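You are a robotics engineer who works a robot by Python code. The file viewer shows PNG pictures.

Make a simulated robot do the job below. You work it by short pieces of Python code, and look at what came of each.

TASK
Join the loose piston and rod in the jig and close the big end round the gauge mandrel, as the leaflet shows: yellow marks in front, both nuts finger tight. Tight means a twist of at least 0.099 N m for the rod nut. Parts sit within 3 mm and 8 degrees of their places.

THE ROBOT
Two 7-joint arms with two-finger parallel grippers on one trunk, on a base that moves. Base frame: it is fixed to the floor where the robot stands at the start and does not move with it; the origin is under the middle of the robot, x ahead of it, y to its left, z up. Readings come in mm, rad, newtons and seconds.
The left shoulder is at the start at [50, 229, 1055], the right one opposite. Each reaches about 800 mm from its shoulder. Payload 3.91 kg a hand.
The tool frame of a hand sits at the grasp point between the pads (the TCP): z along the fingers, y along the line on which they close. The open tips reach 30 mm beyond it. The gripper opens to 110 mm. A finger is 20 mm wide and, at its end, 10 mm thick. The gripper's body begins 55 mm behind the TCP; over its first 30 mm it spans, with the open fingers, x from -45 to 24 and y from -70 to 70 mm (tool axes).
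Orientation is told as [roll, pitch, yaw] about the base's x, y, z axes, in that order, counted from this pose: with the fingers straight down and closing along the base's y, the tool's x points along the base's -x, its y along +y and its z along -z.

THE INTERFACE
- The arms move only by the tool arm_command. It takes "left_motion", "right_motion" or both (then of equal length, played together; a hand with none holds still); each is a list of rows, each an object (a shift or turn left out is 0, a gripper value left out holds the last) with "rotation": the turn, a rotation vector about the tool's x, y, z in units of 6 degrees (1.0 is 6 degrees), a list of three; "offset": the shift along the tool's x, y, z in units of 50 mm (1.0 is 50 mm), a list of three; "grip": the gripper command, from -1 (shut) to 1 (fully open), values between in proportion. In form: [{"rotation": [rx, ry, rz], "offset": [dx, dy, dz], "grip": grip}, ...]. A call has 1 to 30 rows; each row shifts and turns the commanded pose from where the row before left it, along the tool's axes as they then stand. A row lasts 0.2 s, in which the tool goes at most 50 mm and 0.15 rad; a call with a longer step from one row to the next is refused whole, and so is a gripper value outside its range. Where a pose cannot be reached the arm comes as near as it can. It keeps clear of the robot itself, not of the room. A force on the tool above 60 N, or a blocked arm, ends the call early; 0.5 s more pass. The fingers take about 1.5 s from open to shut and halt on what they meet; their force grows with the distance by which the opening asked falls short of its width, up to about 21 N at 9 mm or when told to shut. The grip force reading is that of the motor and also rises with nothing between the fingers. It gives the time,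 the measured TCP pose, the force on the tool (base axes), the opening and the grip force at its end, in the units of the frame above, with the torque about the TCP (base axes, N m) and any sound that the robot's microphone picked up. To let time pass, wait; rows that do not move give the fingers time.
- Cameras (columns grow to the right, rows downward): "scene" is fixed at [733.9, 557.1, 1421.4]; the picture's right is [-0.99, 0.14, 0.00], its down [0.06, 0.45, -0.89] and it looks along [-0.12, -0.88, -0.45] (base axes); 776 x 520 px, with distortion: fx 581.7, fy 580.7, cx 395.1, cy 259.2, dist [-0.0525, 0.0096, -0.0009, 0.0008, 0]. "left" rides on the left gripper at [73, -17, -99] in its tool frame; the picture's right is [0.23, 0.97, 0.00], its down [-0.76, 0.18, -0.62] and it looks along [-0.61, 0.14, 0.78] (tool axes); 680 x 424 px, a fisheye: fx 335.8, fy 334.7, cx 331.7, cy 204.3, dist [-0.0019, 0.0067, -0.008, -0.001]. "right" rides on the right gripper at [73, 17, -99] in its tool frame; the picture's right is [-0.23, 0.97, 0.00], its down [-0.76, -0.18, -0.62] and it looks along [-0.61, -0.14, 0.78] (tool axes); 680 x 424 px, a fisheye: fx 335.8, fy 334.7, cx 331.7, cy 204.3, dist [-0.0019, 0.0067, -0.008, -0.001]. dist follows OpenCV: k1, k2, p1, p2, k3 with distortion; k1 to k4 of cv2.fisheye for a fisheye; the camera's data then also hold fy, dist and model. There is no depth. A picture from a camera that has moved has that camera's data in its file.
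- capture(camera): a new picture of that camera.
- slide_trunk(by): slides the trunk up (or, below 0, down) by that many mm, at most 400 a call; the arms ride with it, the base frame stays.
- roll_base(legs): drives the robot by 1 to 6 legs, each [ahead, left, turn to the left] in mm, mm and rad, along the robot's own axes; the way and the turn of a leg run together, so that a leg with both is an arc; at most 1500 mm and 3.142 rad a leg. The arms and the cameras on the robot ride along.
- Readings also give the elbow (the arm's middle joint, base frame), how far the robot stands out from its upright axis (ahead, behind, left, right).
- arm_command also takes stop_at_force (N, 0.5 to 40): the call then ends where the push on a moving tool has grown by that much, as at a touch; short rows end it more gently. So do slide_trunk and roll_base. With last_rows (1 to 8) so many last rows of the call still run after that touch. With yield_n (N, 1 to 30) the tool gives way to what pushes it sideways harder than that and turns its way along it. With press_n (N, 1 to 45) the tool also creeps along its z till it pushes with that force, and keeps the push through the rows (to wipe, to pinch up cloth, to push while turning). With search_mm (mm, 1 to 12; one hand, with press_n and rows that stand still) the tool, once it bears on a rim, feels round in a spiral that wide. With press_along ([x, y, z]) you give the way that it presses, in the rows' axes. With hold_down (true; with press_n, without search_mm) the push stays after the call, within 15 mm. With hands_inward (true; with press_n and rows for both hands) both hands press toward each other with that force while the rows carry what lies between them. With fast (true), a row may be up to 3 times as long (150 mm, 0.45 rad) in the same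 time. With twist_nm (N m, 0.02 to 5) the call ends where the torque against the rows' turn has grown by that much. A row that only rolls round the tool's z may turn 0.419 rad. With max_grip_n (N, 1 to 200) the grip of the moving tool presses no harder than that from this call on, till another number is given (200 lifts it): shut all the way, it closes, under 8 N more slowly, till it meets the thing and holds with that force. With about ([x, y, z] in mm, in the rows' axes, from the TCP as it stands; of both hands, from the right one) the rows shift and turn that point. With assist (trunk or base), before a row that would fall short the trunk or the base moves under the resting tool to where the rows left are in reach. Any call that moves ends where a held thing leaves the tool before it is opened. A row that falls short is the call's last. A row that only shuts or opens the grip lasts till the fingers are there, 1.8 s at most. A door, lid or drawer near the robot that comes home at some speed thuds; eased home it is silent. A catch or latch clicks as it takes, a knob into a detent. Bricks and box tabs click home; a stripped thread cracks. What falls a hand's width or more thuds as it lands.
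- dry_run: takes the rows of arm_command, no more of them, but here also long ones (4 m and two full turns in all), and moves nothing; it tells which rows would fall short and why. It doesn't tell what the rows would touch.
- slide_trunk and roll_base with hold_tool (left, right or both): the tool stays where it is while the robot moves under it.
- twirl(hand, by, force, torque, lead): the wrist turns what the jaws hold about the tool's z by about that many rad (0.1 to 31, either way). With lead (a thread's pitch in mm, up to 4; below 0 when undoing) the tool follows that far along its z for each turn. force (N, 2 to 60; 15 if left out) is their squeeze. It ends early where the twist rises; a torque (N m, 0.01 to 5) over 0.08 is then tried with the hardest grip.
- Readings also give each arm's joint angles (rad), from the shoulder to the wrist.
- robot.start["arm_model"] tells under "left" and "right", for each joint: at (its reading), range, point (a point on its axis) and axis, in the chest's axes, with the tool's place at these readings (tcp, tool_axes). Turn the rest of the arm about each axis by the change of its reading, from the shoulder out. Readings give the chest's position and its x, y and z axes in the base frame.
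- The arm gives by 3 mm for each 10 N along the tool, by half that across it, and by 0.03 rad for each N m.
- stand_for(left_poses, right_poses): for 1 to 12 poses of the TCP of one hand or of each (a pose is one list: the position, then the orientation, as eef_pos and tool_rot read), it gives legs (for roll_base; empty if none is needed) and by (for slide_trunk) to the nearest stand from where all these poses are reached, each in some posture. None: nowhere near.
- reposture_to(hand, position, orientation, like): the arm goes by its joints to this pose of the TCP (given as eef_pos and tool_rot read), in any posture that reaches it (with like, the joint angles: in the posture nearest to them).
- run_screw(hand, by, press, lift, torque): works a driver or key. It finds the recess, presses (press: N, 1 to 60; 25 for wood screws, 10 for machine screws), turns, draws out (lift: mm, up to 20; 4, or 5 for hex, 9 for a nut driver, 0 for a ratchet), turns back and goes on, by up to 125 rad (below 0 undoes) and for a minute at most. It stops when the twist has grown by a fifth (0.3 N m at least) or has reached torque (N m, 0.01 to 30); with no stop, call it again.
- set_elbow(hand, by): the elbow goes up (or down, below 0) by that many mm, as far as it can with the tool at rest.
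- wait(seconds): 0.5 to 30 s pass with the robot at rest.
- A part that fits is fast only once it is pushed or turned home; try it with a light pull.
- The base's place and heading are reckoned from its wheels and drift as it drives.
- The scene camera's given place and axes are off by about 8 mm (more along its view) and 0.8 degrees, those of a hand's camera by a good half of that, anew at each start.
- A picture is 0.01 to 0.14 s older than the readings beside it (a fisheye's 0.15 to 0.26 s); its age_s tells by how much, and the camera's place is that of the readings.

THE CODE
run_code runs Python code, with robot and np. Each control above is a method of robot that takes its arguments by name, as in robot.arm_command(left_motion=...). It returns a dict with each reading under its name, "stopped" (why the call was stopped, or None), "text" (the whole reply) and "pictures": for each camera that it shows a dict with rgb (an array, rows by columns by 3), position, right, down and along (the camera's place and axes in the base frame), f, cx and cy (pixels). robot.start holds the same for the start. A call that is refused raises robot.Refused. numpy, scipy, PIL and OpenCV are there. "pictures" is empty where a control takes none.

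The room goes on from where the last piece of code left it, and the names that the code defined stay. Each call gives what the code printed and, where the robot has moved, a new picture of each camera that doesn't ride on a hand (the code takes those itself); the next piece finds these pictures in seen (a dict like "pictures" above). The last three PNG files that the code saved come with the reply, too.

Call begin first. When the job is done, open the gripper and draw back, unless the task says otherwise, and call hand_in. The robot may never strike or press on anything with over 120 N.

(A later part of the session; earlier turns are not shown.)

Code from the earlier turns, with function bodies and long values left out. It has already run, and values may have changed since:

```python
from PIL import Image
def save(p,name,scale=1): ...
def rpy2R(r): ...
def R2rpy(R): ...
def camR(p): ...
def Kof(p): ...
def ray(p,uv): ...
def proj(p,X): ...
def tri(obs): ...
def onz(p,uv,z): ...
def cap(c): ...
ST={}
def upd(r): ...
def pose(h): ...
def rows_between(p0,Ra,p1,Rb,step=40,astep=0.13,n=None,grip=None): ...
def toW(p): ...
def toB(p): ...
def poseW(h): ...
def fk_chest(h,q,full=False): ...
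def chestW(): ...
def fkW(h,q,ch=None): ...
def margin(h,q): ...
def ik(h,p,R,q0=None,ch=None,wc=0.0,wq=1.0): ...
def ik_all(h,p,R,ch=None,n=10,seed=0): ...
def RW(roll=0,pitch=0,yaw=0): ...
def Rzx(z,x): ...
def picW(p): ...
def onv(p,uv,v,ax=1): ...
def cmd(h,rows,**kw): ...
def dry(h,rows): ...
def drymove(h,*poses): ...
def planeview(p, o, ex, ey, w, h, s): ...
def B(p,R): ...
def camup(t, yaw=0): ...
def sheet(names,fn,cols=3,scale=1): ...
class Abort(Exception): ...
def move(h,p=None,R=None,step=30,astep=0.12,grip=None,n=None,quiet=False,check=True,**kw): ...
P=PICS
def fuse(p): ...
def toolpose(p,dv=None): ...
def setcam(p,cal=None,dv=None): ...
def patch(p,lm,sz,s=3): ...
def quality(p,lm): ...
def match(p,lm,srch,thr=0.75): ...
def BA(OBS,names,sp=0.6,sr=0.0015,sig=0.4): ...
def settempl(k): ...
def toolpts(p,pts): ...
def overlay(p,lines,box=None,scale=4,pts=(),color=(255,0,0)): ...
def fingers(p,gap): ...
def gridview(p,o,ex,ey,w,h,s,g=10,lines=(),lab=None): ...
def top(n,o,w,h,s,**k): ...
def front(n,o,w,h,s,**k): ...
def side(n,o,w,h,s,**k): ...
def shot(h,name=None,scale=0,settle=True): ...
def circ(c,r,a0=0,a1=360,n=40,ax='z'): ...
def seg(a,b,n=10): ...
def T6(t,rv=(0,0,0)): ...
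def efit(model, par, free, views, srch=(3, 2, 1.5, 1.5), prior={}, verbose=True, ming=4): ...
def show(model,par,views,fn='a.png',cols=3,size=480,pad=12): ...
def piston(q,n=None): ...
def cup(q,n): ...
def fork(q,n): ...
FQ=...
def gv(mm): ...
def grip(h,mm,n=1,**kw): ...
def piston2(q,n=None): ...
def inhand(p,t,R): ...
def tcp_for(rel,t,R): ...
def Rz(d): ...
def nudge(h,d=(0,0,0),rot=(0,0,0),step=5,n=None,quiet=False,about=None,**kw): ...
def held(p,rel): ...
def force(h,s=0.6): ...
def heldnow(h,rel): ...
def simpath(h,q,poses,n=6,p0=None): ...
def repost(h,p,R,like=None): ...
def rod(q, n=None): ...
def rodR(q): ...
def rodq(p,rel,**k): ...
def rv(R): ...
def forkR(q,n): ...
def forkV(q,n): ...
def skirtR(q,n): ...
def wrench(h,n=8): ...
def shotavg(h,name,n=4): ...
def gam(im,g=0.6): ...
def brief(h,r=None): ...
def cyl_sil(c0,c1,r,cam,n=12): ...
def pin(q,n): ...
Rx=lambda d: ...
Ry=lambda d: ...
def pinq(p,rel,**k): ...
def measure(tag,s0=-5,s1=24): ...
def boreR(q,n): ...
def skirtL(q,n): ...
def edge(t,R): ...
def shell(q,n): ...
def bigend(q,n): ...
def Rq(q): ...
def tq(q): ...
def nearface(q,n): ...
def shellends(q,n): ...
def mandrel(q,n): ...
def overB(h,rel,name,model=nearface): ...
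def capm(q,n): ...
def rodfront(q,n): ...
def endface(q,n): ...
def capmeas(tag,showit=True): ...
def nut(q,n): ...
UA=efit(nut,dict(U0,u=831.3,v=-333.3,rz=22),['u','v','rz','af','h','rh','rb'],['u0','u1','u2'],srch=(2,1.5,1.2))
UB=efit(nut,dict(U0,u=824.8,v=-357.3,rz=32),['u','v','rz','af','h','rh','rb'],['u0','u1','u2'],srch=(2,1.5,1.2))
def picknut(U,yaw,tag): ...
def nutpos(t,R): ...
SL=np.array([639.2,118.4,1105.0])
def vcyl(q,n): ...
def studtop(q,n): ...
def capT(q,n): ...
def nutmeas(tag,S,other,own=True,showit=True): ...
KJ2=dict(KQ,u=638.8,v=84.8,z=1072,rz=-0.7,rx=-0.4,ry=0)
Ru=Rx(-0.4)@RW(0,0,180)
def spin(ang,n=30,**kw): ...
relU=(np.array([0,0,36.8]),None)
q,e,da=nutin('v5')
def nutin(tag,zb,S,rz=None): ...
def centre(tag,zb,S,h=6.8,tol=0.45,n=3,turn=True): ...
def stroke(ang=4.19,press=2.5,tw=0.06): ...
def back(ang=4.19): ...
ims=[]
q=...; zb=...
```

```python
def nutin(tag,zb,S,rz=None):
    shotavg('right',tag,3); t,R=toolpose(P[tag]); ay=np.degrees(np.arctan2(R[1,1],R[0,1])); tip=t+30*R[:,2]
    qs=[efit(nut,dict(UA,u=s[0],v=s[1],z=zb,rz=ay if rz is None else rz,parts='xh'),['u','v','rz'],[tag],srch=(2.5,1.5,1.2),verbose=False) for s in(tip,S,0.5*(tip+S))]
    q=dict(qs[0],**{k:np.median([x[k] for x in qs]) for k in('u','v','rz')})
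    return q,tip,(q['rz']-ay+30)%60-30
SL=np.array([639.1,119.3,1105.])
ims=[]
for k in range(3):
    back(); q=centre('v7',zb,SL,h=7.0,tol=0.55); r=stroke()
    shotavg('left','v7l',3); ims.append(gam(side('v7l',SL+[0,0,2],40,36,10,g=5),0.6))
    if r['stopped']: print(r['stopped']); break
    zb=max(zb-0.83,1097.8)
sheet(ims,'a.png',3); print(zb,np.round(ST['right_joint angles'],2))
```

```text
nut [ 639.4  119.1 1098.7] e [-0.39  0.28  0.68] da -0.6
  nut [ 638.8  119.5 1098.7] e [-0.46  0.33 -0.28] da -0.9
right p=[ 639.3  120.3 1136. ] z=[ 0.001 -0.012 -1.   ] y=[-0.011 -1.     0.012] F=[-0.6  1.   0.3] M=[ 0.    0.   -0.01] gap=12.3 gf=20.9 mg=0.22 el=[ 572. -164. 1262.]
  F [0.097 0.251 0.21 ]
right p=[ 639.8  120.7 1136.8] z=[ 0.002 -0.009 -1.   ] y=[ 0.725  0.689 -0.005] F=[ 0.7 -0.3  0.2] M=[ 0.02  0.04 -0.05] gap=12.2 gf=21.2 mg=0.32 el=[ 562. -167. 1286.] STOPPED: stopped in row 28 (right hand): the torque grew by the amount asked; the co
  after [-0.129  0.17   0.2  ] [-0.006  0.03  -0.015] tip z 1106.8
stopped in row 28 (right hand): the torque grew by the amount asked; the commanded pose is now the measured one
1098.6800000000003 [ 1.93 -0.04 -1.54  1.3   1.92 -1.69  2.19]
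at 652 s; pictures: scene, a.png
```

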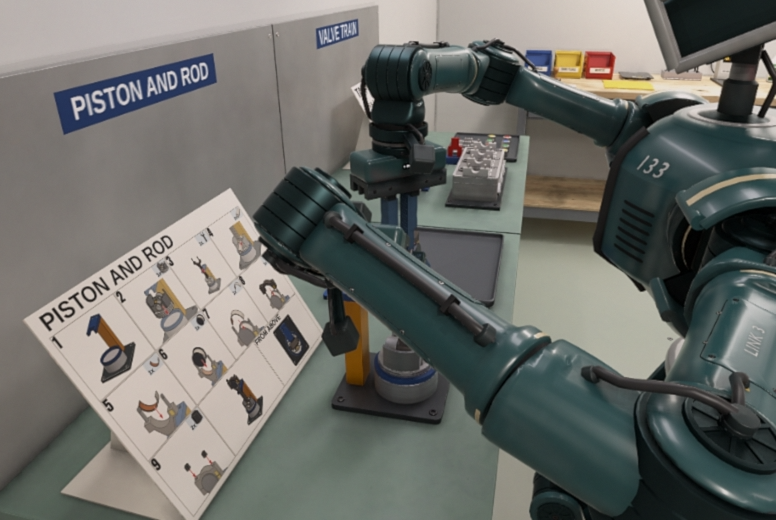

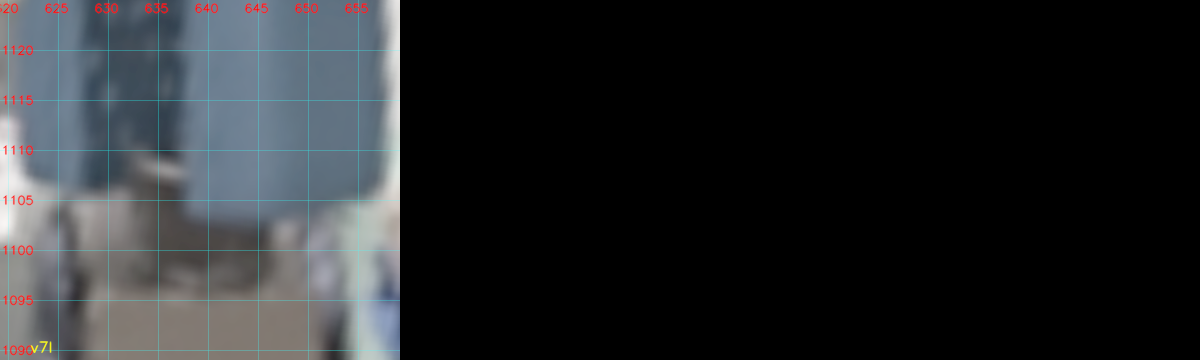

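```python
grip('right',24)
nudge('right',[0,0,35],step=6,stop_at_force=4)
move('right',None,RW(0,0,30))
shotavg('right','v8',2); shotavg('left','v8l',3)
move('right',[650,-80,1165],RW(0,0,90))
move('right',[760,-300,1020],RW(0,0,110))
move('right',[824,-357,960],RW(0,0,122))
def picknut(U,yaw,tag):
    Rt=RW(0,0,yaw)
    move('right',[U['u'],U['v'],920],Rt,grip=gv(26)); shotavg('right',tag+'a',3)
    q=efit(nut,dict(U,parts='xh'),['u','v','rz'],[tag+'a'],srch=(2.5,1.5,1.2)); assert np.linalg.norm(tq(q)-tq(U))<2.5
    t,R=toolpose(P[tag+'a'])
    nudge('right',np.array([q['u'],q['v'],896.3])-t,rot=rv(Rt@R.T),step=3,stop_at_force=3)
    for i in range(5):
        shotavg('right',tag+'b',3); t,R=toolpose(P[tag+'b'])
        q=efit(nut,dict(U,parts='xh'),['u','v','rz'],[tag+'b'],srch=(2.5,1.5,1.2),verbose=False); tip=t+30*R[:,2]; e=tq(q)+[0,0,6.6]-tip; print(tip,e,q['rz'])
        if np.abs(e).max()<0.45: break
        if i<4: nudge('right',e*0.7,quiet=True)
    return q
q=picknut(UB,122,'ub')
Image.fromarray(np.hstack([gam(overlay(P['ubb'],nut(q,'ubb'),(280,110,400,200),5),0.6),gam(side('v8l',SL+[0,0,2],45,45,10,g=5),0.6)])).save('a.png')
```

```text
right p=[ 639.8  120.7 1136.8] z=[ 0.002 -0.009 -1.   ] y=[ 0.724  0.69  -0.005] F=[-0.3 -0.1 -0.1] M=[-0.    0.01 -0.03] gap=24.5 gf=0.1 mg=0.32 el=[ 562. -167. 1286.]
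right p=[ 638.7  120.4 1171.2] z=[ 0.003 -0.009 -1.   ] y=[ 0.724  0.69  -0.004] F=[ 0.2 -0.3  0.5] M=[-0.02 -0.03 -0.04] gap=24.5 gf=0.2 mg=0.26 el=[ 558. -161. 1300.]
right p=[ 637.9  120.6 1169.6] z=[-0.001 -0.003 -1.   ] y=[-0.501  0.865 -0.002] F=[-0.   0.3  0.1] M=[0.03 0.02 0.01] gap=24.5 gf=0.0 mg=0.18 el=[ 566. -159. 1279.]
right p=[ 650.   -80.1 1165.6] z=[-0.     0.005 -1.   ] y=[-1.    -0.002  0.   ] F=[0.2 0.1 0.8] M=[-0.02  0.   -0.03] gap=24.5 gf=0.1 mg=0.21 el=[ 528. -347. 1278.]
right p=[ 761.2 -299.3 1018.6] z=[-0.001 -0.004 -1.   ] y=[-0.939 -0.343  0.002] F=[-0.6 -0.3  0.3] M=[ 0.02  0.01 -0.02] gap=24.5 gf=0.1 mg=0.39 el=[ 491. -427. 1195.]
right p=[ 823.8 -357.8  959.8] z=[-0.003 -0.001 -1.   ] y=[-0.848 -0.53   0.003] F=[0.1 0.7 0.3] M=[-0.02 -0.03  0.02] gap=24.5 gf=0.0 mg=0.49 el=[ 525. -387. 1169.]
right p=[ 825.8 -354.5  921.4] z=[ 0.004  0.001 -1.   ] y=[-0.848 -0.531 -0.004] F=[0.3 0.  0.7] M=[-0.03 -0.    0.01] gap=26.4 gf=0.0 mg=0.60 el=[ 528. -382. 1156.]
n 37 mad 0.21 u=824.36(0.09) v=-356.39(0.09) rz=30.36(2.62)
right p=[ 823.4 -357.3  896.7] z=[-0.001  0.001 -1.   ] y=[-0.848 -0.53   0.   ] F=[-0.   0.1 -0.4] M=[ 0.02  0.01 -0.01] gap=26.4 gf=0.1 mg=0.63 el=[ 530. -379. 1144.]
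[ 823.236 -357.583  865.98 ] [0.335 0.548 0.32 ] 32.13182278924618
[ 824.024 -356.421  866.132] [-0.067 -0.146  0.168] 32.99443091523905
at 670 s; pictures: scene, a.png
```

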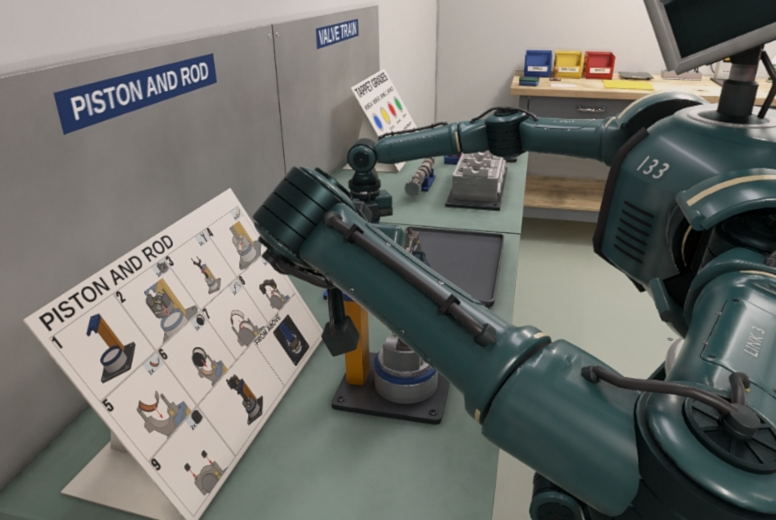

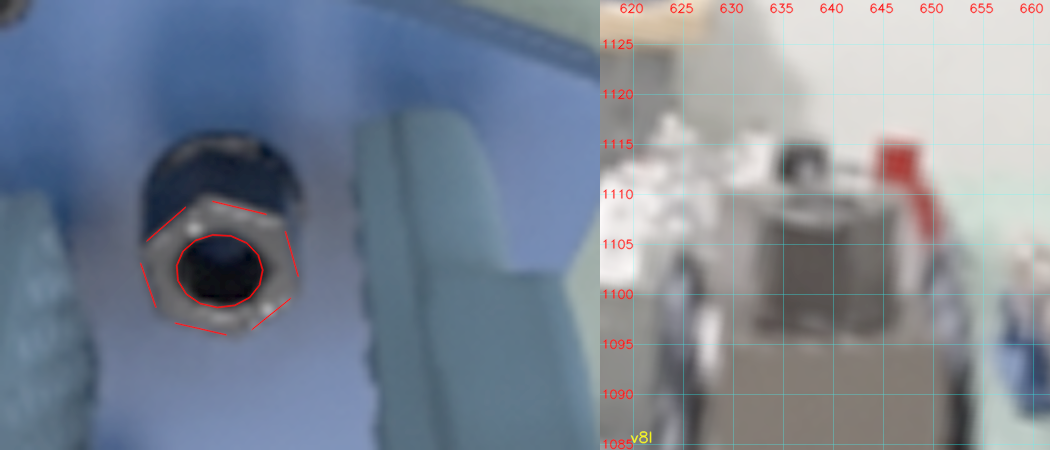

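```python
grip('right',19); grip('right',0); print(force('right'))
shotavg('right','ubc',3); t,R=toolpose(P['ubc'])
q=efit(nut,dict(UB,u=q['u'],v=q['v'],parts='h'),['u','v'],['ubc'],srch=(2,1.5,1.2)); rel=R.T@(tq(q)-t); print(rel)
relU=(np.array([rel[0],0,rel[2]]),None)
nudge('right',[0,0,8],step=1,stop_at_force=4); nudge('right',[0,0,40],step=8)
move('left',[645,215,1165],Rx(-42)@RW(0,0,-90))
move('right',[740,-230,1080],RW(0,0,130))
move('right',[650,-60,1165],RW(0,0,170))
SR=np.array([638.3,51.2,1105.3])
move('right',SR+[0,0,20]-Ru@relU[0],Ru,step=15)
e=nutmeas('w1',SR,SL+[0,0,0]); print(e)
```

```text
right p=[ 824.  -355.9  896.3] z=[-0.001  0.001 -1.   ] y=[-0.848 -0.53   0.   ] F=[0.  0.2 0.3] M=[-0.01 -0.01 -0.06] gap=19.4 gf=0.0 mg=0.63 el=[ 529. -375. 1143.]
right p=[ 824.  -355.9  896.3] z=[-0.001  0.001 -1.   ] y=[-0.848 -0.53   0.   ] F=[ 0.4 -0.1 -0.1] M=[ 0.01 -0.03  0.04] gap=12.6 gf=20.8 mg=0.63 el=[ 531. -375. 1142.]
[-0.129  0.336 -0.03 ]
n 16 mad 0.49 u=824.06(0.20) v=-356.53(0.20)
[ 0.023 -0.044 36.43 ]
right p=[ 825.1 -356.5  904.4] z=[-0.001  0.001 -1.   ] y=[-0.848 -0.53   0.   ] F=[-1.2  0.5  0.1] M=[-0.04 -0.04 -0.01] gap=12.5 gf=20.4 mg=0.62 el=[ 528. -380. 1149.]
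right p=[ 825.  -356.8  944. ] z=[-0.001  0.001 -1.   ] y=[-0.848 -0.53   0.   ] F=[-0.2  0.8 -0.4] M=[-0.01  0.02  0.  ] gap=12.5 gf=20.9 mg=0.54 el=[ 530. -381. 1163.]
left p=[ 645.2  214.9 1165. ] z=[ 0.004 -0.67  -0.742] y=[ 1.    -0.001  0.005] F=[ 0.1 -0.3  0.3] M=[-0.01 -0.01  0.  ] gap=109.4 gf=0.0 mg=0.59 el=[ 423.  523. 1209.]
right p=[ 737.5 -230.  1080. ] z=[-0.    -0.003 -1.   ] y=[-0.761 -0.648  0.002] F=[ 0.7 -0.4  0.3] M=[ 0.01 -0.01 -0.03] gap=12.5 gf=20.6 mg=0.28 el=[ 503. -410. 1222.]
right p=[ 653.   -58.4 1165.5] z=[-0.002 -0.001 -1.   ] y=[-0.179 -0.984  0.001] F=[ 0.6 -0.7  0.1] M=[ 0.03 -0.02  0.01] gap=12.5 gf=21.3 mg=0.21 el=[ 541. -328. 1283.]
right p=[ 638.2   51.8 1162.6] z=[ 0.    -0.005 -1.   ] y=[ 0.    -1.     0.005] F=[ 0.6  0.3 -0.3] M=[ 0.02  0.01 -0.01] gap=12.5 gf=21.7 mg=0.25 el=[ 563. -235. 1295.]
nut kin [ 637.913   49.866 1125.588] | left: nut [ 637.585   49.866 1124.493] 7.11 stud u 638.53 2.99 du 0.94
  right: cap->stud err [  0.694   1.532 -20.352] rz -0.21 | other stud->v err 1.26
  own stud err [  1.344   1.274 -20.288]
[  0.942   1.393 -19.193]
at 683 s; pictures: scene, a.png
```

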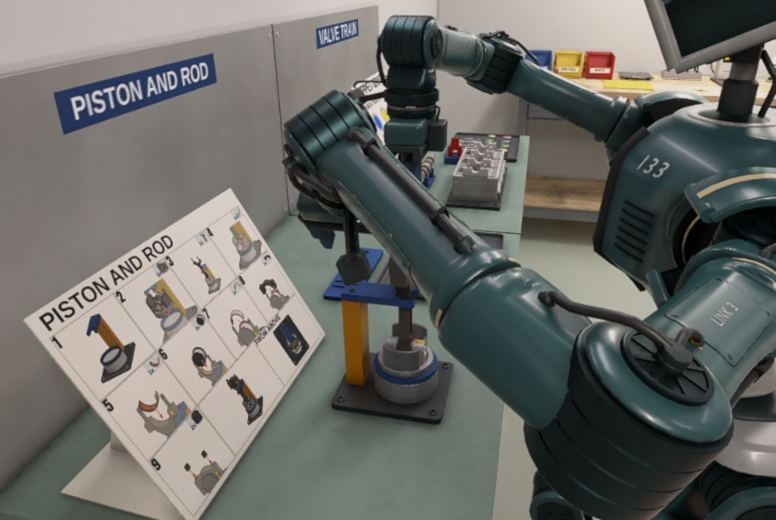

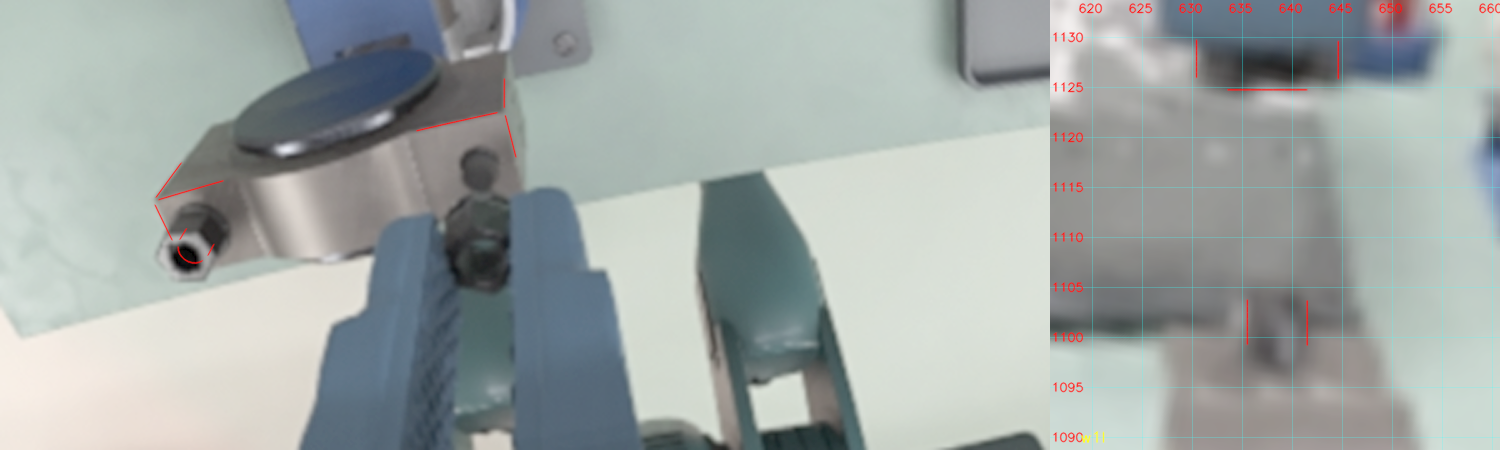

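```python
def caperr(tag,sg):
    a=shotavg('right',tag,3); t,R=toolpose(a); n=nutpos(t,R)
    ko=efit(capT,KJ2,['u','v','rz'],[tag],srch=(3,2,1.5),verbose=False); Sk=tq(ko)+Rq(ko)@[0,sg*34,33]
    e=Sk-n-[0.15,0,0]; print('nut',n,'err',e,'rz',round(ko['rz'],2)); return e,ko
KJ2.update(v=85.2,rz=-0.3)
t,R=toolpose(P['w1'])
nudge('right',[0.6,1.45,-17.5],rot=rv(Ru@R.T),about=nutpos(t,R),step=3,stop_at_force=3)
for i in range(3):
    e,ko=caperr('w2',-1)
    if np.abs(e[:2]).max()<0.3: break
    nudge('right',[e[0]*0.8,e[1]*0.8,0],quiet=True)
r=nudge('right',[0,0,-8],step=0.5,stop_at_force=3); print(force('right'))
e,ko=caperr('w3',-1); shotavg('left','w3l',3)
Image.fromarray(np.hstack([gam(overlay(P['w3'],capT(ko,'w3'),(130,60,450,240),2.5),0.6),gam(side('w3l',SR+[0,0,6],45,45,10,g=5),0.6)])).save('a.png')
```

```text
right p=[ 638.1   52.6 1144.8] z=[ 0.002 -0.005 -1.   ] y=[ 0.002 -1.     0.005] F=[-0.6  0.1 -0.6] M=[ 0.    0.   -0.01] gap=12.5 gf=20.8 mg=0.28 el=[ 565. -233. 1281.]
nut [ 638.536   52.411 1107.495] err [-0.61  -0.423 -2.258] rz -0.13
nut [ 637.721   51.454 1108.151] err [ 0.287 -0.303 -2.915] rz -0.22
nut [ 637.294   50.911 1108.516] err [-0.209  0.813 -3.279] rz -0.34
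right p=[ 638.    51.7 1140.5] z=[ 0.003 -0.006 -1.   ] y=[ 0.003 -1.     0.006] F=[-0.3  0.4  1. ] M=[-0.03  0.01 -0.03] gap=12.5 gf=21.0 mg=0.29 el=[ 566. -234. 1282.] STOPPED: stopped in row 16 (right hand): the force on the tool changed by as much as
[ 0.096 -0.306  0.36 ]
nut [ 638.162   51.525 1103.808] err [-0.224  0.115  1.429] rz -0.48
at 693 s; pictures: scene, a.png
```

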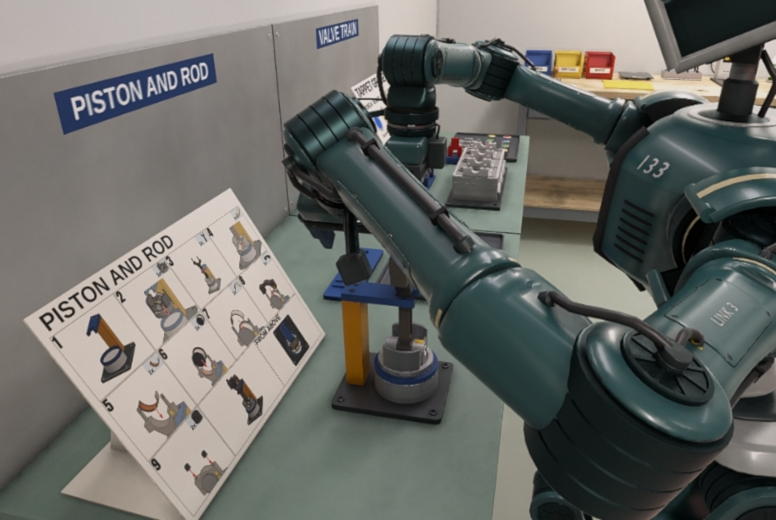

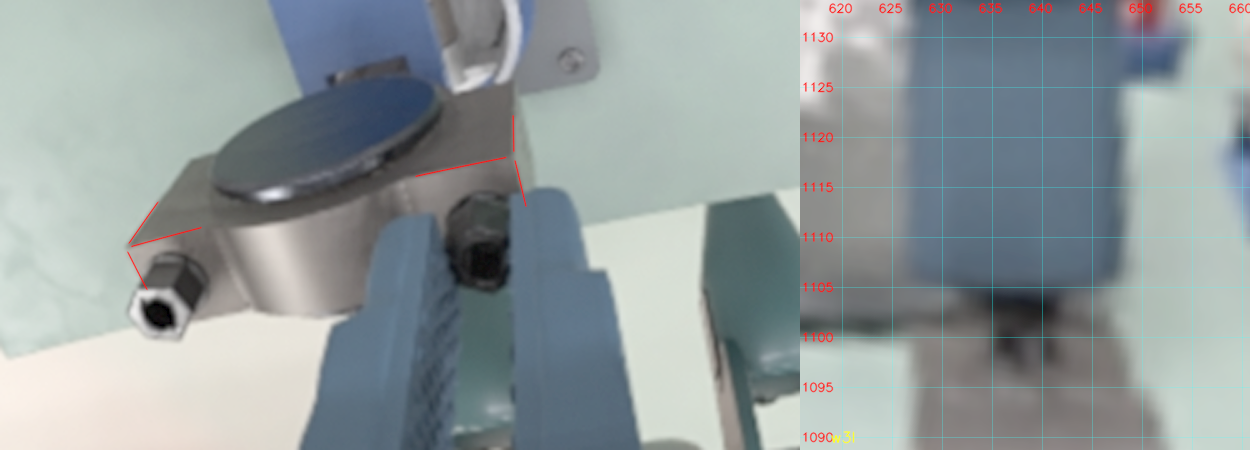

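```python
print(np.round(ST['right_joint angles'],2))
r=spin(4.2,press_n=3,twist_nm=0.07)
F,M=wrench('right',2); print(F,M,nutpos(*poseW('right')),np.round(ST['right_joint angles'],2))
for i in range(4):
    nudge('right',[0,0,0.6],quiet=True); F=force('right'); print(F,nutpos(*poseW('right')))
    if F[2]<-2.2: break
nudge('right',[0,0,F[2]*0.3 if F[2]<-1 else -1.5],quiet=True); print(force('right'))
shotavg('left','w4l',3); shotavg('right','w4',2)
Image.fromarray(np.hstack([gam(overlay(P['w4'],[],(200,60,480,240),2.5),0.6),gam(side('w4l',SR+[0,0,6],45,45,10,g=5),0.6)])).save('a.png')
```

```text
[ 1.91  0.17 -1.49  1.52  1.89 -1.72 -1.75]
right p=[ 639.2   51.2 1138.9] z=[ 0.007 -0.008 -1.   ] y=[0.871 0.491 0.002] F=[ 0.2 -1.5  3.3] M=[-0.03 -0.04  0.01] gap=12.5 gf=21.0 mg=0.52 el=[ 535. -228. 1349.]
[ 0.417 -1.693  3.35 ] [-0.046 -0.034  0.04 ] [ 639.431   51.044 1102.472] [ 2.16  0.15 -1.82  1.52  2.16 -1.49  2.33]
[ 0.724 -1.95   0.82 ] [ 639.428   51.026 1102.472]
[ 1.108 -2.424  0.35 ] [ 639.522   51.092 1102.473]
[ 0.928 -2.793 -1.79 ] [ 639.616   51.128 1102.573]
[ 0.457 -2.598 -3.54 ] [ 639.674   51.257 1102.573]
[ 0.928 -2.343 -1.65 ]
at 706 s; pictures: scene, a.png
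```

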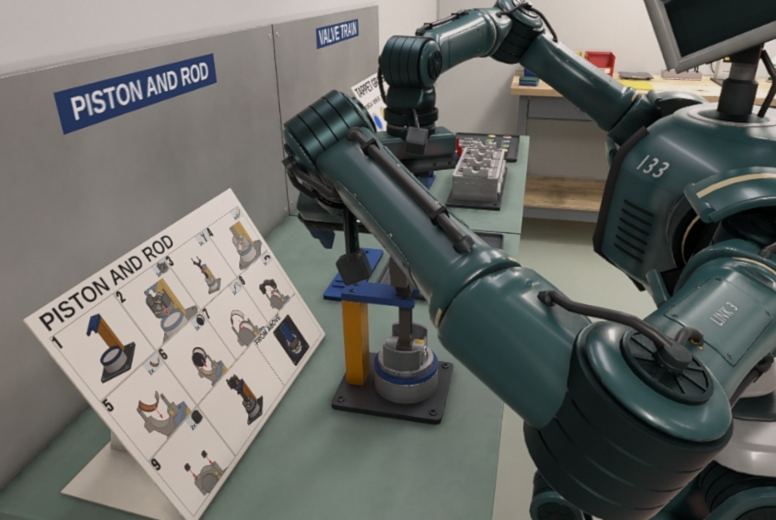

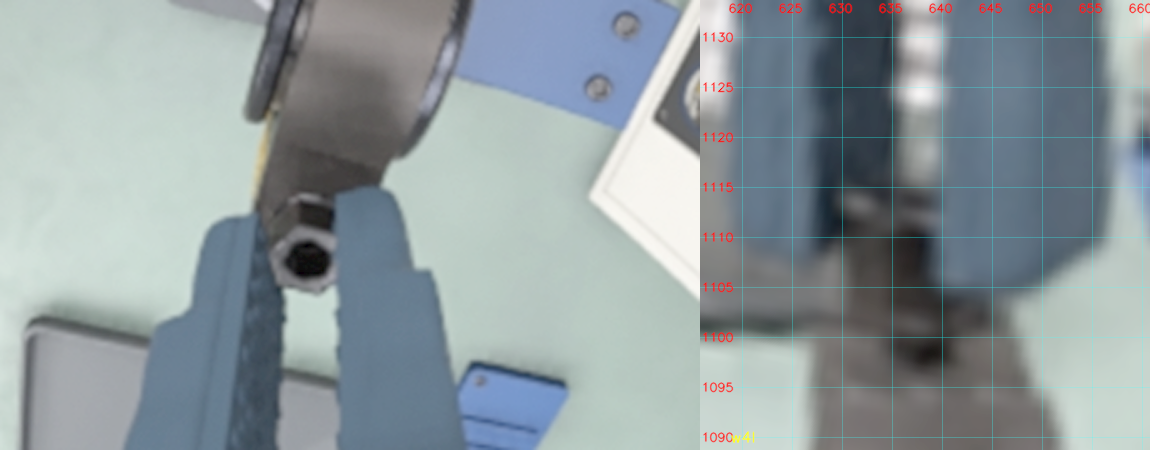

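```python
nudge('right',[0.1,-0.4,0],quiet=True)
SR=np.array([638.3,51.3,1105.3]); zb=1102.3; ims=[]
for k in range(4):
    back(); q=centre('w7',zb,SR,h=6.9,tol=0.55); r=stroke()
    shotavg('left','w7l',2); ims.append(gam(side('w7l',SR+[0,0,2],36,36,10,g=5),0.6))
    if r['stopped']: print(r['stopped']); break
    zb=max(zb-0.83,1098)
sheet(ims,'a.png',4); print(zb,np.round(ST['right_joint angles'],2))
```

```text
nut [ 637.7   52.8 1102.3] e [-0.45  0.23  0.72] da 0.5
  nut [ 636.8   51.6 1102.3] e [-0.54  0.24 -0.24] da -1.1
right p=[ 637.2   51.8 1140.3] z=[ 0.006 -0.003 -1.   ] y=[-0.006 -1.     0.003] F=[-1.  -0.6  0. ] M=[-0.    0.01  0.  ] gap=12.2 gf=20.2 mg=0.24 el=[ 569. -233. 1267.]
  F [ 0.079  0.298 -0.11 ]
right p=[ 638.    52.4 1139.6] z=[ 0.008 -0.007 -1.   ] y=[0.869 0.495 0.003] F=[ 0.8 -2.8  2.7] M=[-0.1  -0.03 -0.01] gap=12.1 gf=20.9 mg=0.45 el=[ 549. -234. 1324.]
  after [ 0.805 -2.556  2.78 ] [-0.097 -0.026  0.015] tip z 1109.6
  nut [ 636.7   51.1 1101.5] e [ 0.15 -0.62 -0.48] da -0.5
  nut [ 637.4   51.9 1101.5] e [-0.03  0.35 -0.27] da 0.8
right p=[ 637.2   51.7 1139.5] z=[ 0.005 -0.004 -1.   ] y=[-0.003 -1.     0.004] F=[ 0.6  0.9 -0.3] M=[-0.01 -0.04 -0.03] gap=12.5 gf=20.8 mg=0.23 el=[ 572. -232. 1264.]
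  F [ 0.175  0.356 -0.15 ]
right p=[ 639.7   51.3 1138. ] z=[ 0.007 -0.005 -1.   ] y=[0.868 0.496 0.003] F=[-0.4 -1.8  1.3] M=[-0.1  -0.03  0.01] gap=12.4 gf=20.7 mg=0.43 el=[ 551. -234. 1321.]
  after [ 0.486 -2.421  0.435] [-0.124 -0.026  0.015] tip z 1108.0
  nut [ 636.3   52.3 1100.6] e [-0.86  0.19 -0.49] da -0.7
  nut [ 636.4   52.4 1100.6] e [-0.88  0.3  -0.49] da -0.9
  nut [ 636.4   51.5 1100.6] e [ 0.32 -0.5  -0.52] da 0.3
right p=[ 637.1   52.7 1136.3] z=[ 0.005 -0.005 -1.   ] y=[-0.002 -1.     0.005] F=[ 0.7 -1.2  1.1] M=[-0.09 -0.02  0.  ] gap=12.4 gf=21.2 mg=0.23 el=[ 573. -233. 1262.]
  F [ 0.552 -1.641  0.24 ]
right p=[ 635.4   51.6 1135.6] z=[ 0.005 -0.007 -1.   ] y=[0.868 0.497 0.001] F=[ 0.6 -2.6  1. ] M=[-0.02 -0.06  0.03] gap=12.3 gf=20.8 mg=0.43 el=[ 555. -237. 1316.]
  after [ 0.914 -2.167  0.555] [-0.033 -0.012  0.   ] tip z 1105.7
  nut [ 637.9   52.  1099.8] e [ 1.   -0.38  1.52] da -0.0
  nut [ 636.6   52.4 1099.8] e [ 0.06 -0.26 -0.55] da -0.5
right p=[ 636.4   52.3 1138.5] z=[ 0.003 -0.004 -1.   ] y=[ 0.001 -1.     0.004] F=[-0.3  0.1 -0.1] M=[-0.02  0.03  0.  ] gap=12.1 gf=20.4 mg=0.23 el=[ 573. -232. 1262.]
  F [ 0.375 -0.114 -0.05 ]
right p=[ 637.4   51.3 1136.6] z=[ 0.007 -0.002 -1.   ] y=[0.866 0.5   0.005] F=[ 1.  -2.1  3.5] M=[-0.15 -0.   -0.02] gap=12.1 gf=21.3 mg=0.42 el=[ 555. -239. 1312.]
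  after [ 0.894 -2.592  3.255] [-0.099  0.021  0.005] tip z 1106.6
1098.9800000000002 [ 2.03  0.18 -1.66  1.53  2.02 -1.58  2.4 ]
at 766 s; pictures: scene, a.png
```

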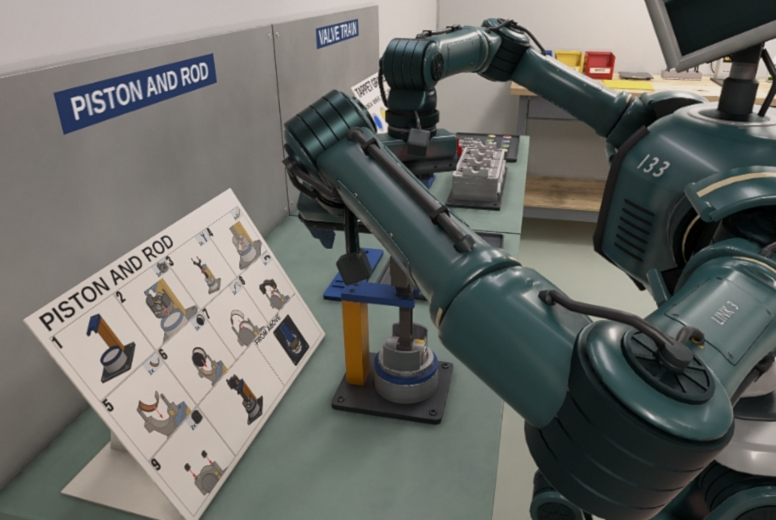

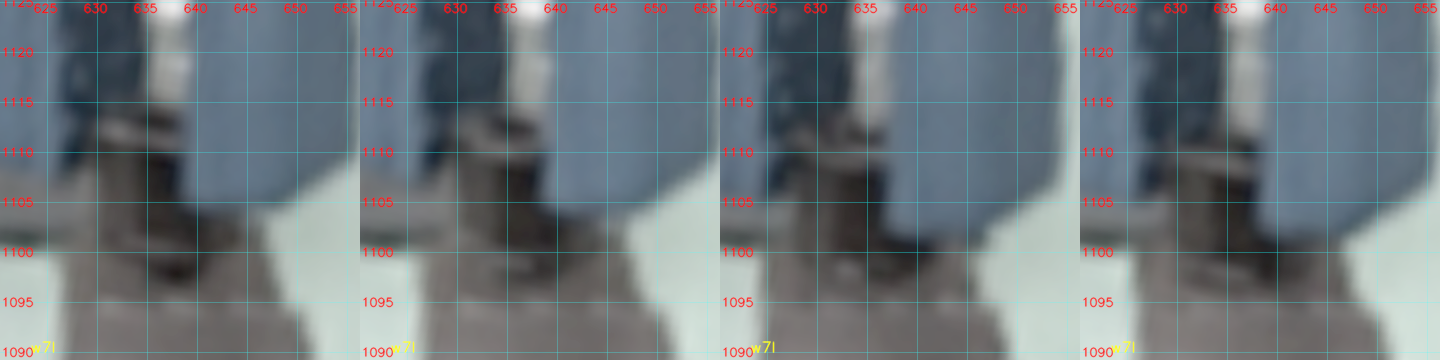

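```python
SR=np.array([637.0,51.9,1105.3]); ims=[]
for k in range(3):
    back(); q=centre('w7',zb,SR,h=7.2,tol=0.6); r=stroke()
    shotavg('left','w7l',2); ims.append(gam(side('w7l',SR+[0,0,2],36,36,10,g=5),0.6))
    if r['stopped']: print(r['stopped']); break
    zb=max(zb-0.83,1098)
sheet(ims,'a.png',4); print(zb,np.round(ST['right_joint angles'],2))
```

```text
nut [ 637.5   51.8 1099. ] e [-0.33 -0.25 -0.17] da -1.0
right p=[ 638.2   52.  1137.4] z=[ 0.005 -0.005 -1.   ] y=[ 0.006 -1.     0.005] F=[ 0.2 -1.2 -0.5] M=[-0.06  0.01  0.02] gap=12.2 gf=21.5 mg=0.22 el=[ 574. -229. 1257.]
  F [-0.068  0.263  0.12 ]
right p=[ 638.8   51.8 1136.1] z=[ 0.005 -0.009 -1.   ] y=[ 0.755  0.656 -0.002] F=[ 0.9 -0.3 -0.2] M=[-0.02 -0.05 -0.04] gap=12.1 gf=21.1 mg=0.38 el=[ 558. -236. 1305.] STOPPED: stopped in row 28 (right hand): the torque grew by the amount asked; the co
  after [ 0.413  0.179 -0.11 ] [-0.013  0.006 -0.01 ] tip z 1106.1
stopped in row 28 (right hand): the torque grew by the amount asked; the commanded pose is now the measured one
1098.9800000000002 [ 1.99  0.18 -1.61  1.53  1.97 -1.63  2.22]
at 779 s; pictures: scene, a.png
```

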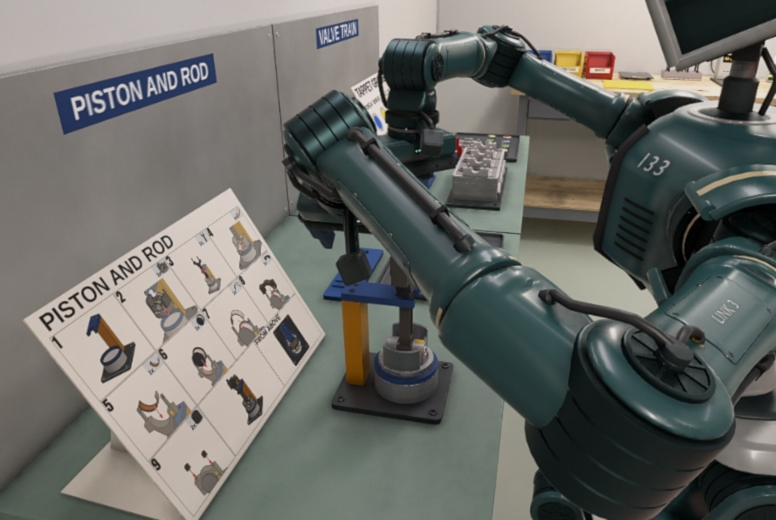

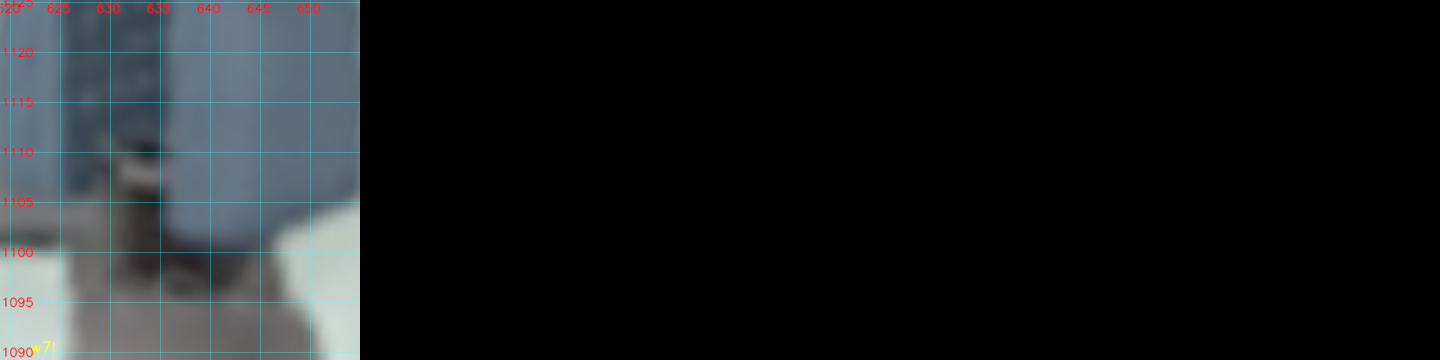

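```python
def twist(n=8):
    M=[];F=[]
    for i in range(n):
        r=upd(robot.wait(seconds=0.5)); M.append(toW(r['right_moment'])); F.append(toW(r['right_mean force']))
    return np.mean(M,0),np.mean(F,0),np.std(M,0)[2]/np.sqrt(n)
def yawdeg():
    R=poseW('right')[1]; return np.degrees(np.arctan2(R[1,1],R[0,1]))
grip('right',19)
M0,_,s=twist(12); print('zero',M0,s)
q=centre('w8',1098.0,SR,h=6.2,tol=0.55); print(q['rz'])
grip('right',0)
def tighten(target,maxdeg=40,step=2.5):
    tot=0
    while tot<maxdeg:
        cmd('right',[{'rotation':[0,0,step/6/2]}]*2); tot+=step
        M,F,s=twist(6); print(f"{tot:5.1f} yaw {yawdeg():.1f} Mz {M[2]:.3f} +-{s:.3f} F {F.round(1)} gap {ST['right_finger_gap']} gf {ST['right_finger_force']}")
        if M[2]>target or ST['right_finger_gap']>13.8: break
tighten(0.13,20)
```

```text
right p=[ 638.8   51.8 1136.1] z=[ 0.005 -0.009 -1.   ] y=[ 0.754  0.657 -0.002] F=[ 0.3 -0.7  0.7] M=[-0.01  0.01 -0.02] gap=19.0 gf=0.1 mg=0.38 el=[ 558. -236. 1305.]
zero [-0.003 -0.006  0.007] 0.0050173310744967906
  nut [ 637.8   51.3 1098. ] e [ 0.3  -0.83 -1.68] da 2.5
  nut [ 637.8   50.9 1098. ] e [ 0.96 -0.43  0.64] da 0.9
  nut [ 638.2   51.3 1098. ] e [-0.26  0.17  0.39] da 1.8
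42.8146788256328
right p=[ 639.6   51.4 1134. ] z=[ 0.005 -0.01  -1.   ] y=[ 0.753  0.658 -0.003] F=[0.3 0.1 0.3] M=[0.05 0.01 0.02] gap=12.4 gf=21.2 mg=0.38 el=[ 559. -240. 1302.]
  2.5 yaw 39.0 Mz 0.045 +-0.007 F [-0.6  0.4 -2.9] gap 12.3 gf 20.9
  5.0 yaw 36.2 Mz 0.047 +-0.007 F [-0.5  0.4 -2.8] gap 12.3 gf 20.7
  7.5 yaw 33.9 Mz 0.055 +-0.007 F [-0.4  0.  -2.8] gap 12.3 gf 20.6
 10.0 yaw 31.2 Mz 0.043 +-0.009 F [-0.3  0.  -3. ] gap 12.3 gf 20.8
 12.5 yaw 28.8 Mz 0.040 +-0.007 F [-0.4 -0.1 -2.8] gap 12.3 gf 21.1
 15.0 yaw 26.4 Mz 0.067 +-0.006 F [-0.4 -0.1 -2.8] gap 12.3 gf 21.2
 17.5 yaw 23.8 Mz 0.050 +-0.011 F [-0.6  0.1 -2.8] gap 12.3 gf 20.9
 20.0 yaw 21.3 Mz 0.047 +-0.008 F [-0.5 -0.  -0.1] gap 12.3 gf 21.3
at 820 s; pictures: scene
```

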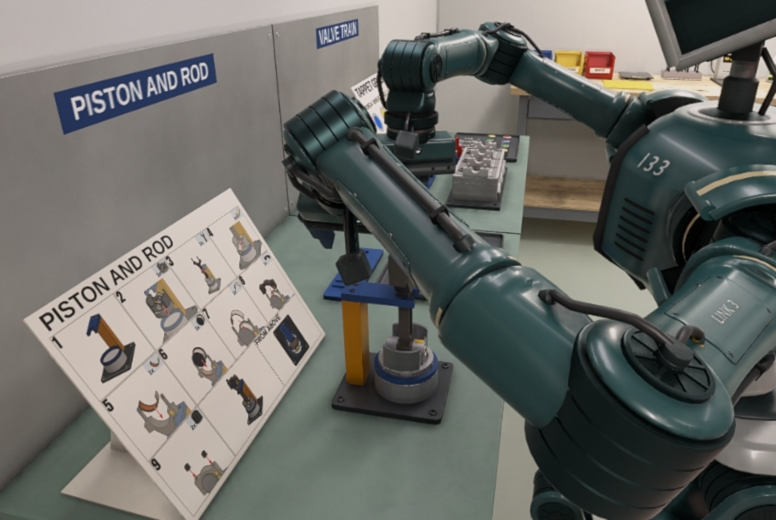

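```python
shotavg('right','w9',3); shotavg('left','w9l',3)
Image.fromarray(np.hstack([gam(overlay(P['w9'],fork(dict(FQ,u=652.5,v=84.5),'w9'),(180,0,480,240),2.5),0.6),gam(overlay(P['w9l'],[],(200,20,440,260),2.5),0.6)])).save('a.png')
```

```text
at 821 s; pictures: scene, a.png
```

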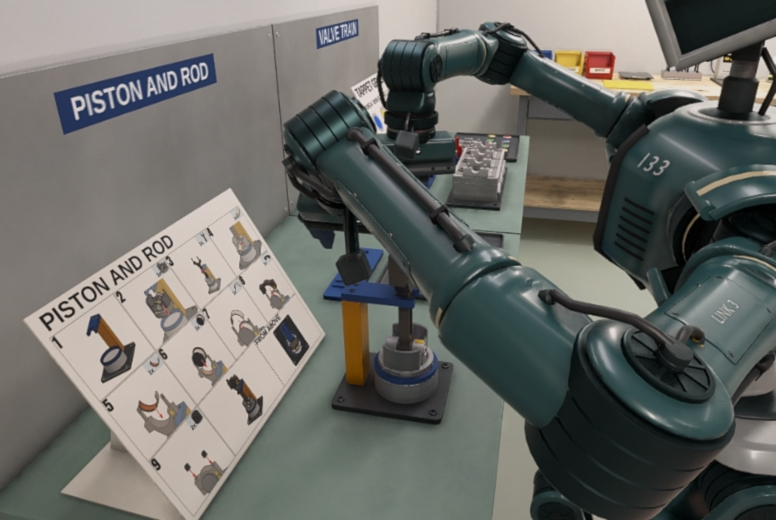

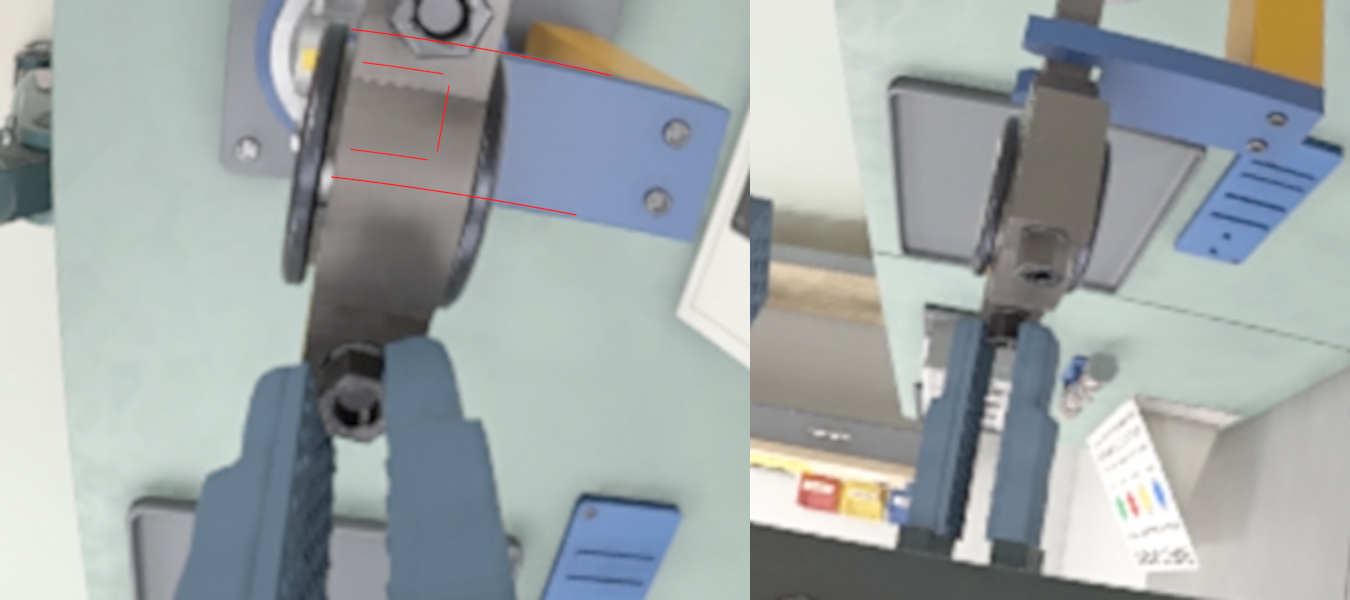

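```python
tighten(0.13,15,5)
print(np.round(ST['right_joint angles'],2))
```

```text
5.0 yaw 16.5 Mz 0.088 +-0.010 F [ 0.  -2.5  0.2] gap 12.4 gf 20.6
 10.0 yaw 11.4 Mz 0.103 +-0.012 F [-0.7 -3.1  0.1] gap 12.4 gf 20.7
 15.0 yaw 6.4 Mz 0.088 +-0.006 F [-0.3 -2.4 -2.3] gap 12.4 gf 21.2
[ 2.04  0.18 -1.68  1.54  2.02 -1.57  2.8 ]
at 832 s; pictures: scene
```

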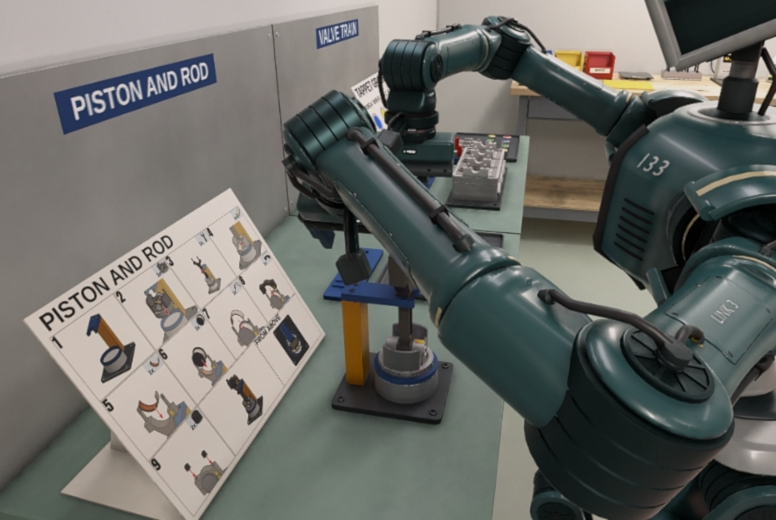

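```python
def regrip(ang,S,tag,h=6.0):
    cmd('right',[{'grip':gv(20.5)}]); nudge('right',[0,0,2.5],quiet=True)
    n=int(np.ceil(abs(ang)/20)); cmd('right',[{'rotation':[0,0,-ang/n/6]}]*n)
    nudge('right',[0,0,-2.2],quiet=True)
    q=centre(tag,1097.8,S,h=h,tol=0.55); grip('right',0); return q
SR=np.array([637.8,51.3,1105.3])
q=regrip(180,SR,'w10'); print(force('right'))
tighten(0.14,35,5)
```

```text
nut [ 636.8   51.1 1097.8] e [-1.19  1.32 -0.23] da 6.4
  nut [ 636.8   52.4 1097.8] e [-0.34  0.86 -0.03] da -5.5
  nut [ 637.7   51.1 1097.8] e [ 0.05 -0.18 -0.06] da 0.6
right p=[ 637.6   52.  1134.2] z=[ 0.003 -0.008 -1.   ] y=[-0.993 -0.121 -0.002] F=[ 0.  -0.4  0.2] M=[-0.01 -0.01  0.05] gap=12.6 gf=21.1 mg=0.26 el=[ 571. -239. 1270.]
[0.263 0.068 0.4  ]
  5.0 yaw -177.6 Mz 0.043 +-0.005 F [ 0. -0. -0.] gap 12.5 gf 21.4
 10.0 yaw 177.4 Mz 0.065 +-0.010 F [0.2 0.  0.1] gap 12.5 gf 20.9
 15.0 yaw 172.3 Mz 0.068 +-0.007 F [ 0.1 -0.1  0. ] gap 12.6 gf 20.5
 20.0 yaw 167.4 Mz 0.085 +-0.008 F [-0.   0.1 -0. ] gap 12.7 gf 20.8
 25.0 yaw 162.4 Mz 0.078 +-0.006 F [0.  0.  0.1] gap 13.1 gf 20.6
 30.0 yaw 157.1 Mz 0.070 +-0.007 F [ 0.1 -0.   0. ] gap 13.3 gf 21.0
 35.0 yaw 152.5 Mz 0.055 +-0.007 F [0.2 0.2 0.2] gap 13.8 gf 20.8
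at 867 s; pictures: scene
```

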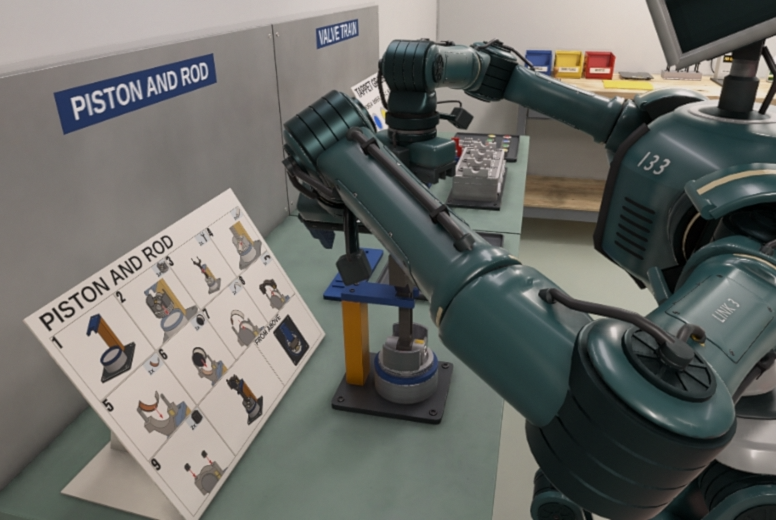

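```python
cmd('right',[{'grip':gv(20.5)}])
def nutangle(tag,S):
    out=[]
    shotavg('right',tag,4)
    t,R=toolpose(P[tag]); tip=t+30*R[:,2]
    for a0 in range(0,60,12):
        q=efit(nut,dict(UA,u=tip[0],v=tip[1],z=1097.8,rz=a0,parts='xh'),['u','v','rz'],[tag],srch=(2.5,2,1.5,1.5,1.2,1.2),verbose=False); out.append(q['rz']%60)
    m=np.degrees(np.angle(np.mean(np.exp(1j*np.radians(out)*6))))/6%60
    print(np.round(out,1),'->',round(m,1)); return m,q
a,q=nutangle('w11',SR)
Image.fromarray(np.hstack([gam(top(n,[SR[0],SR[1],1109.3],30,30,16,g=5),0.5) for n in('w9','w10','w11')])).save('a.png')
```

```text
[48.4 49.4 28.  50.8 48.3] -> 47.0
at 868 s; pictures: scene, a.png
```

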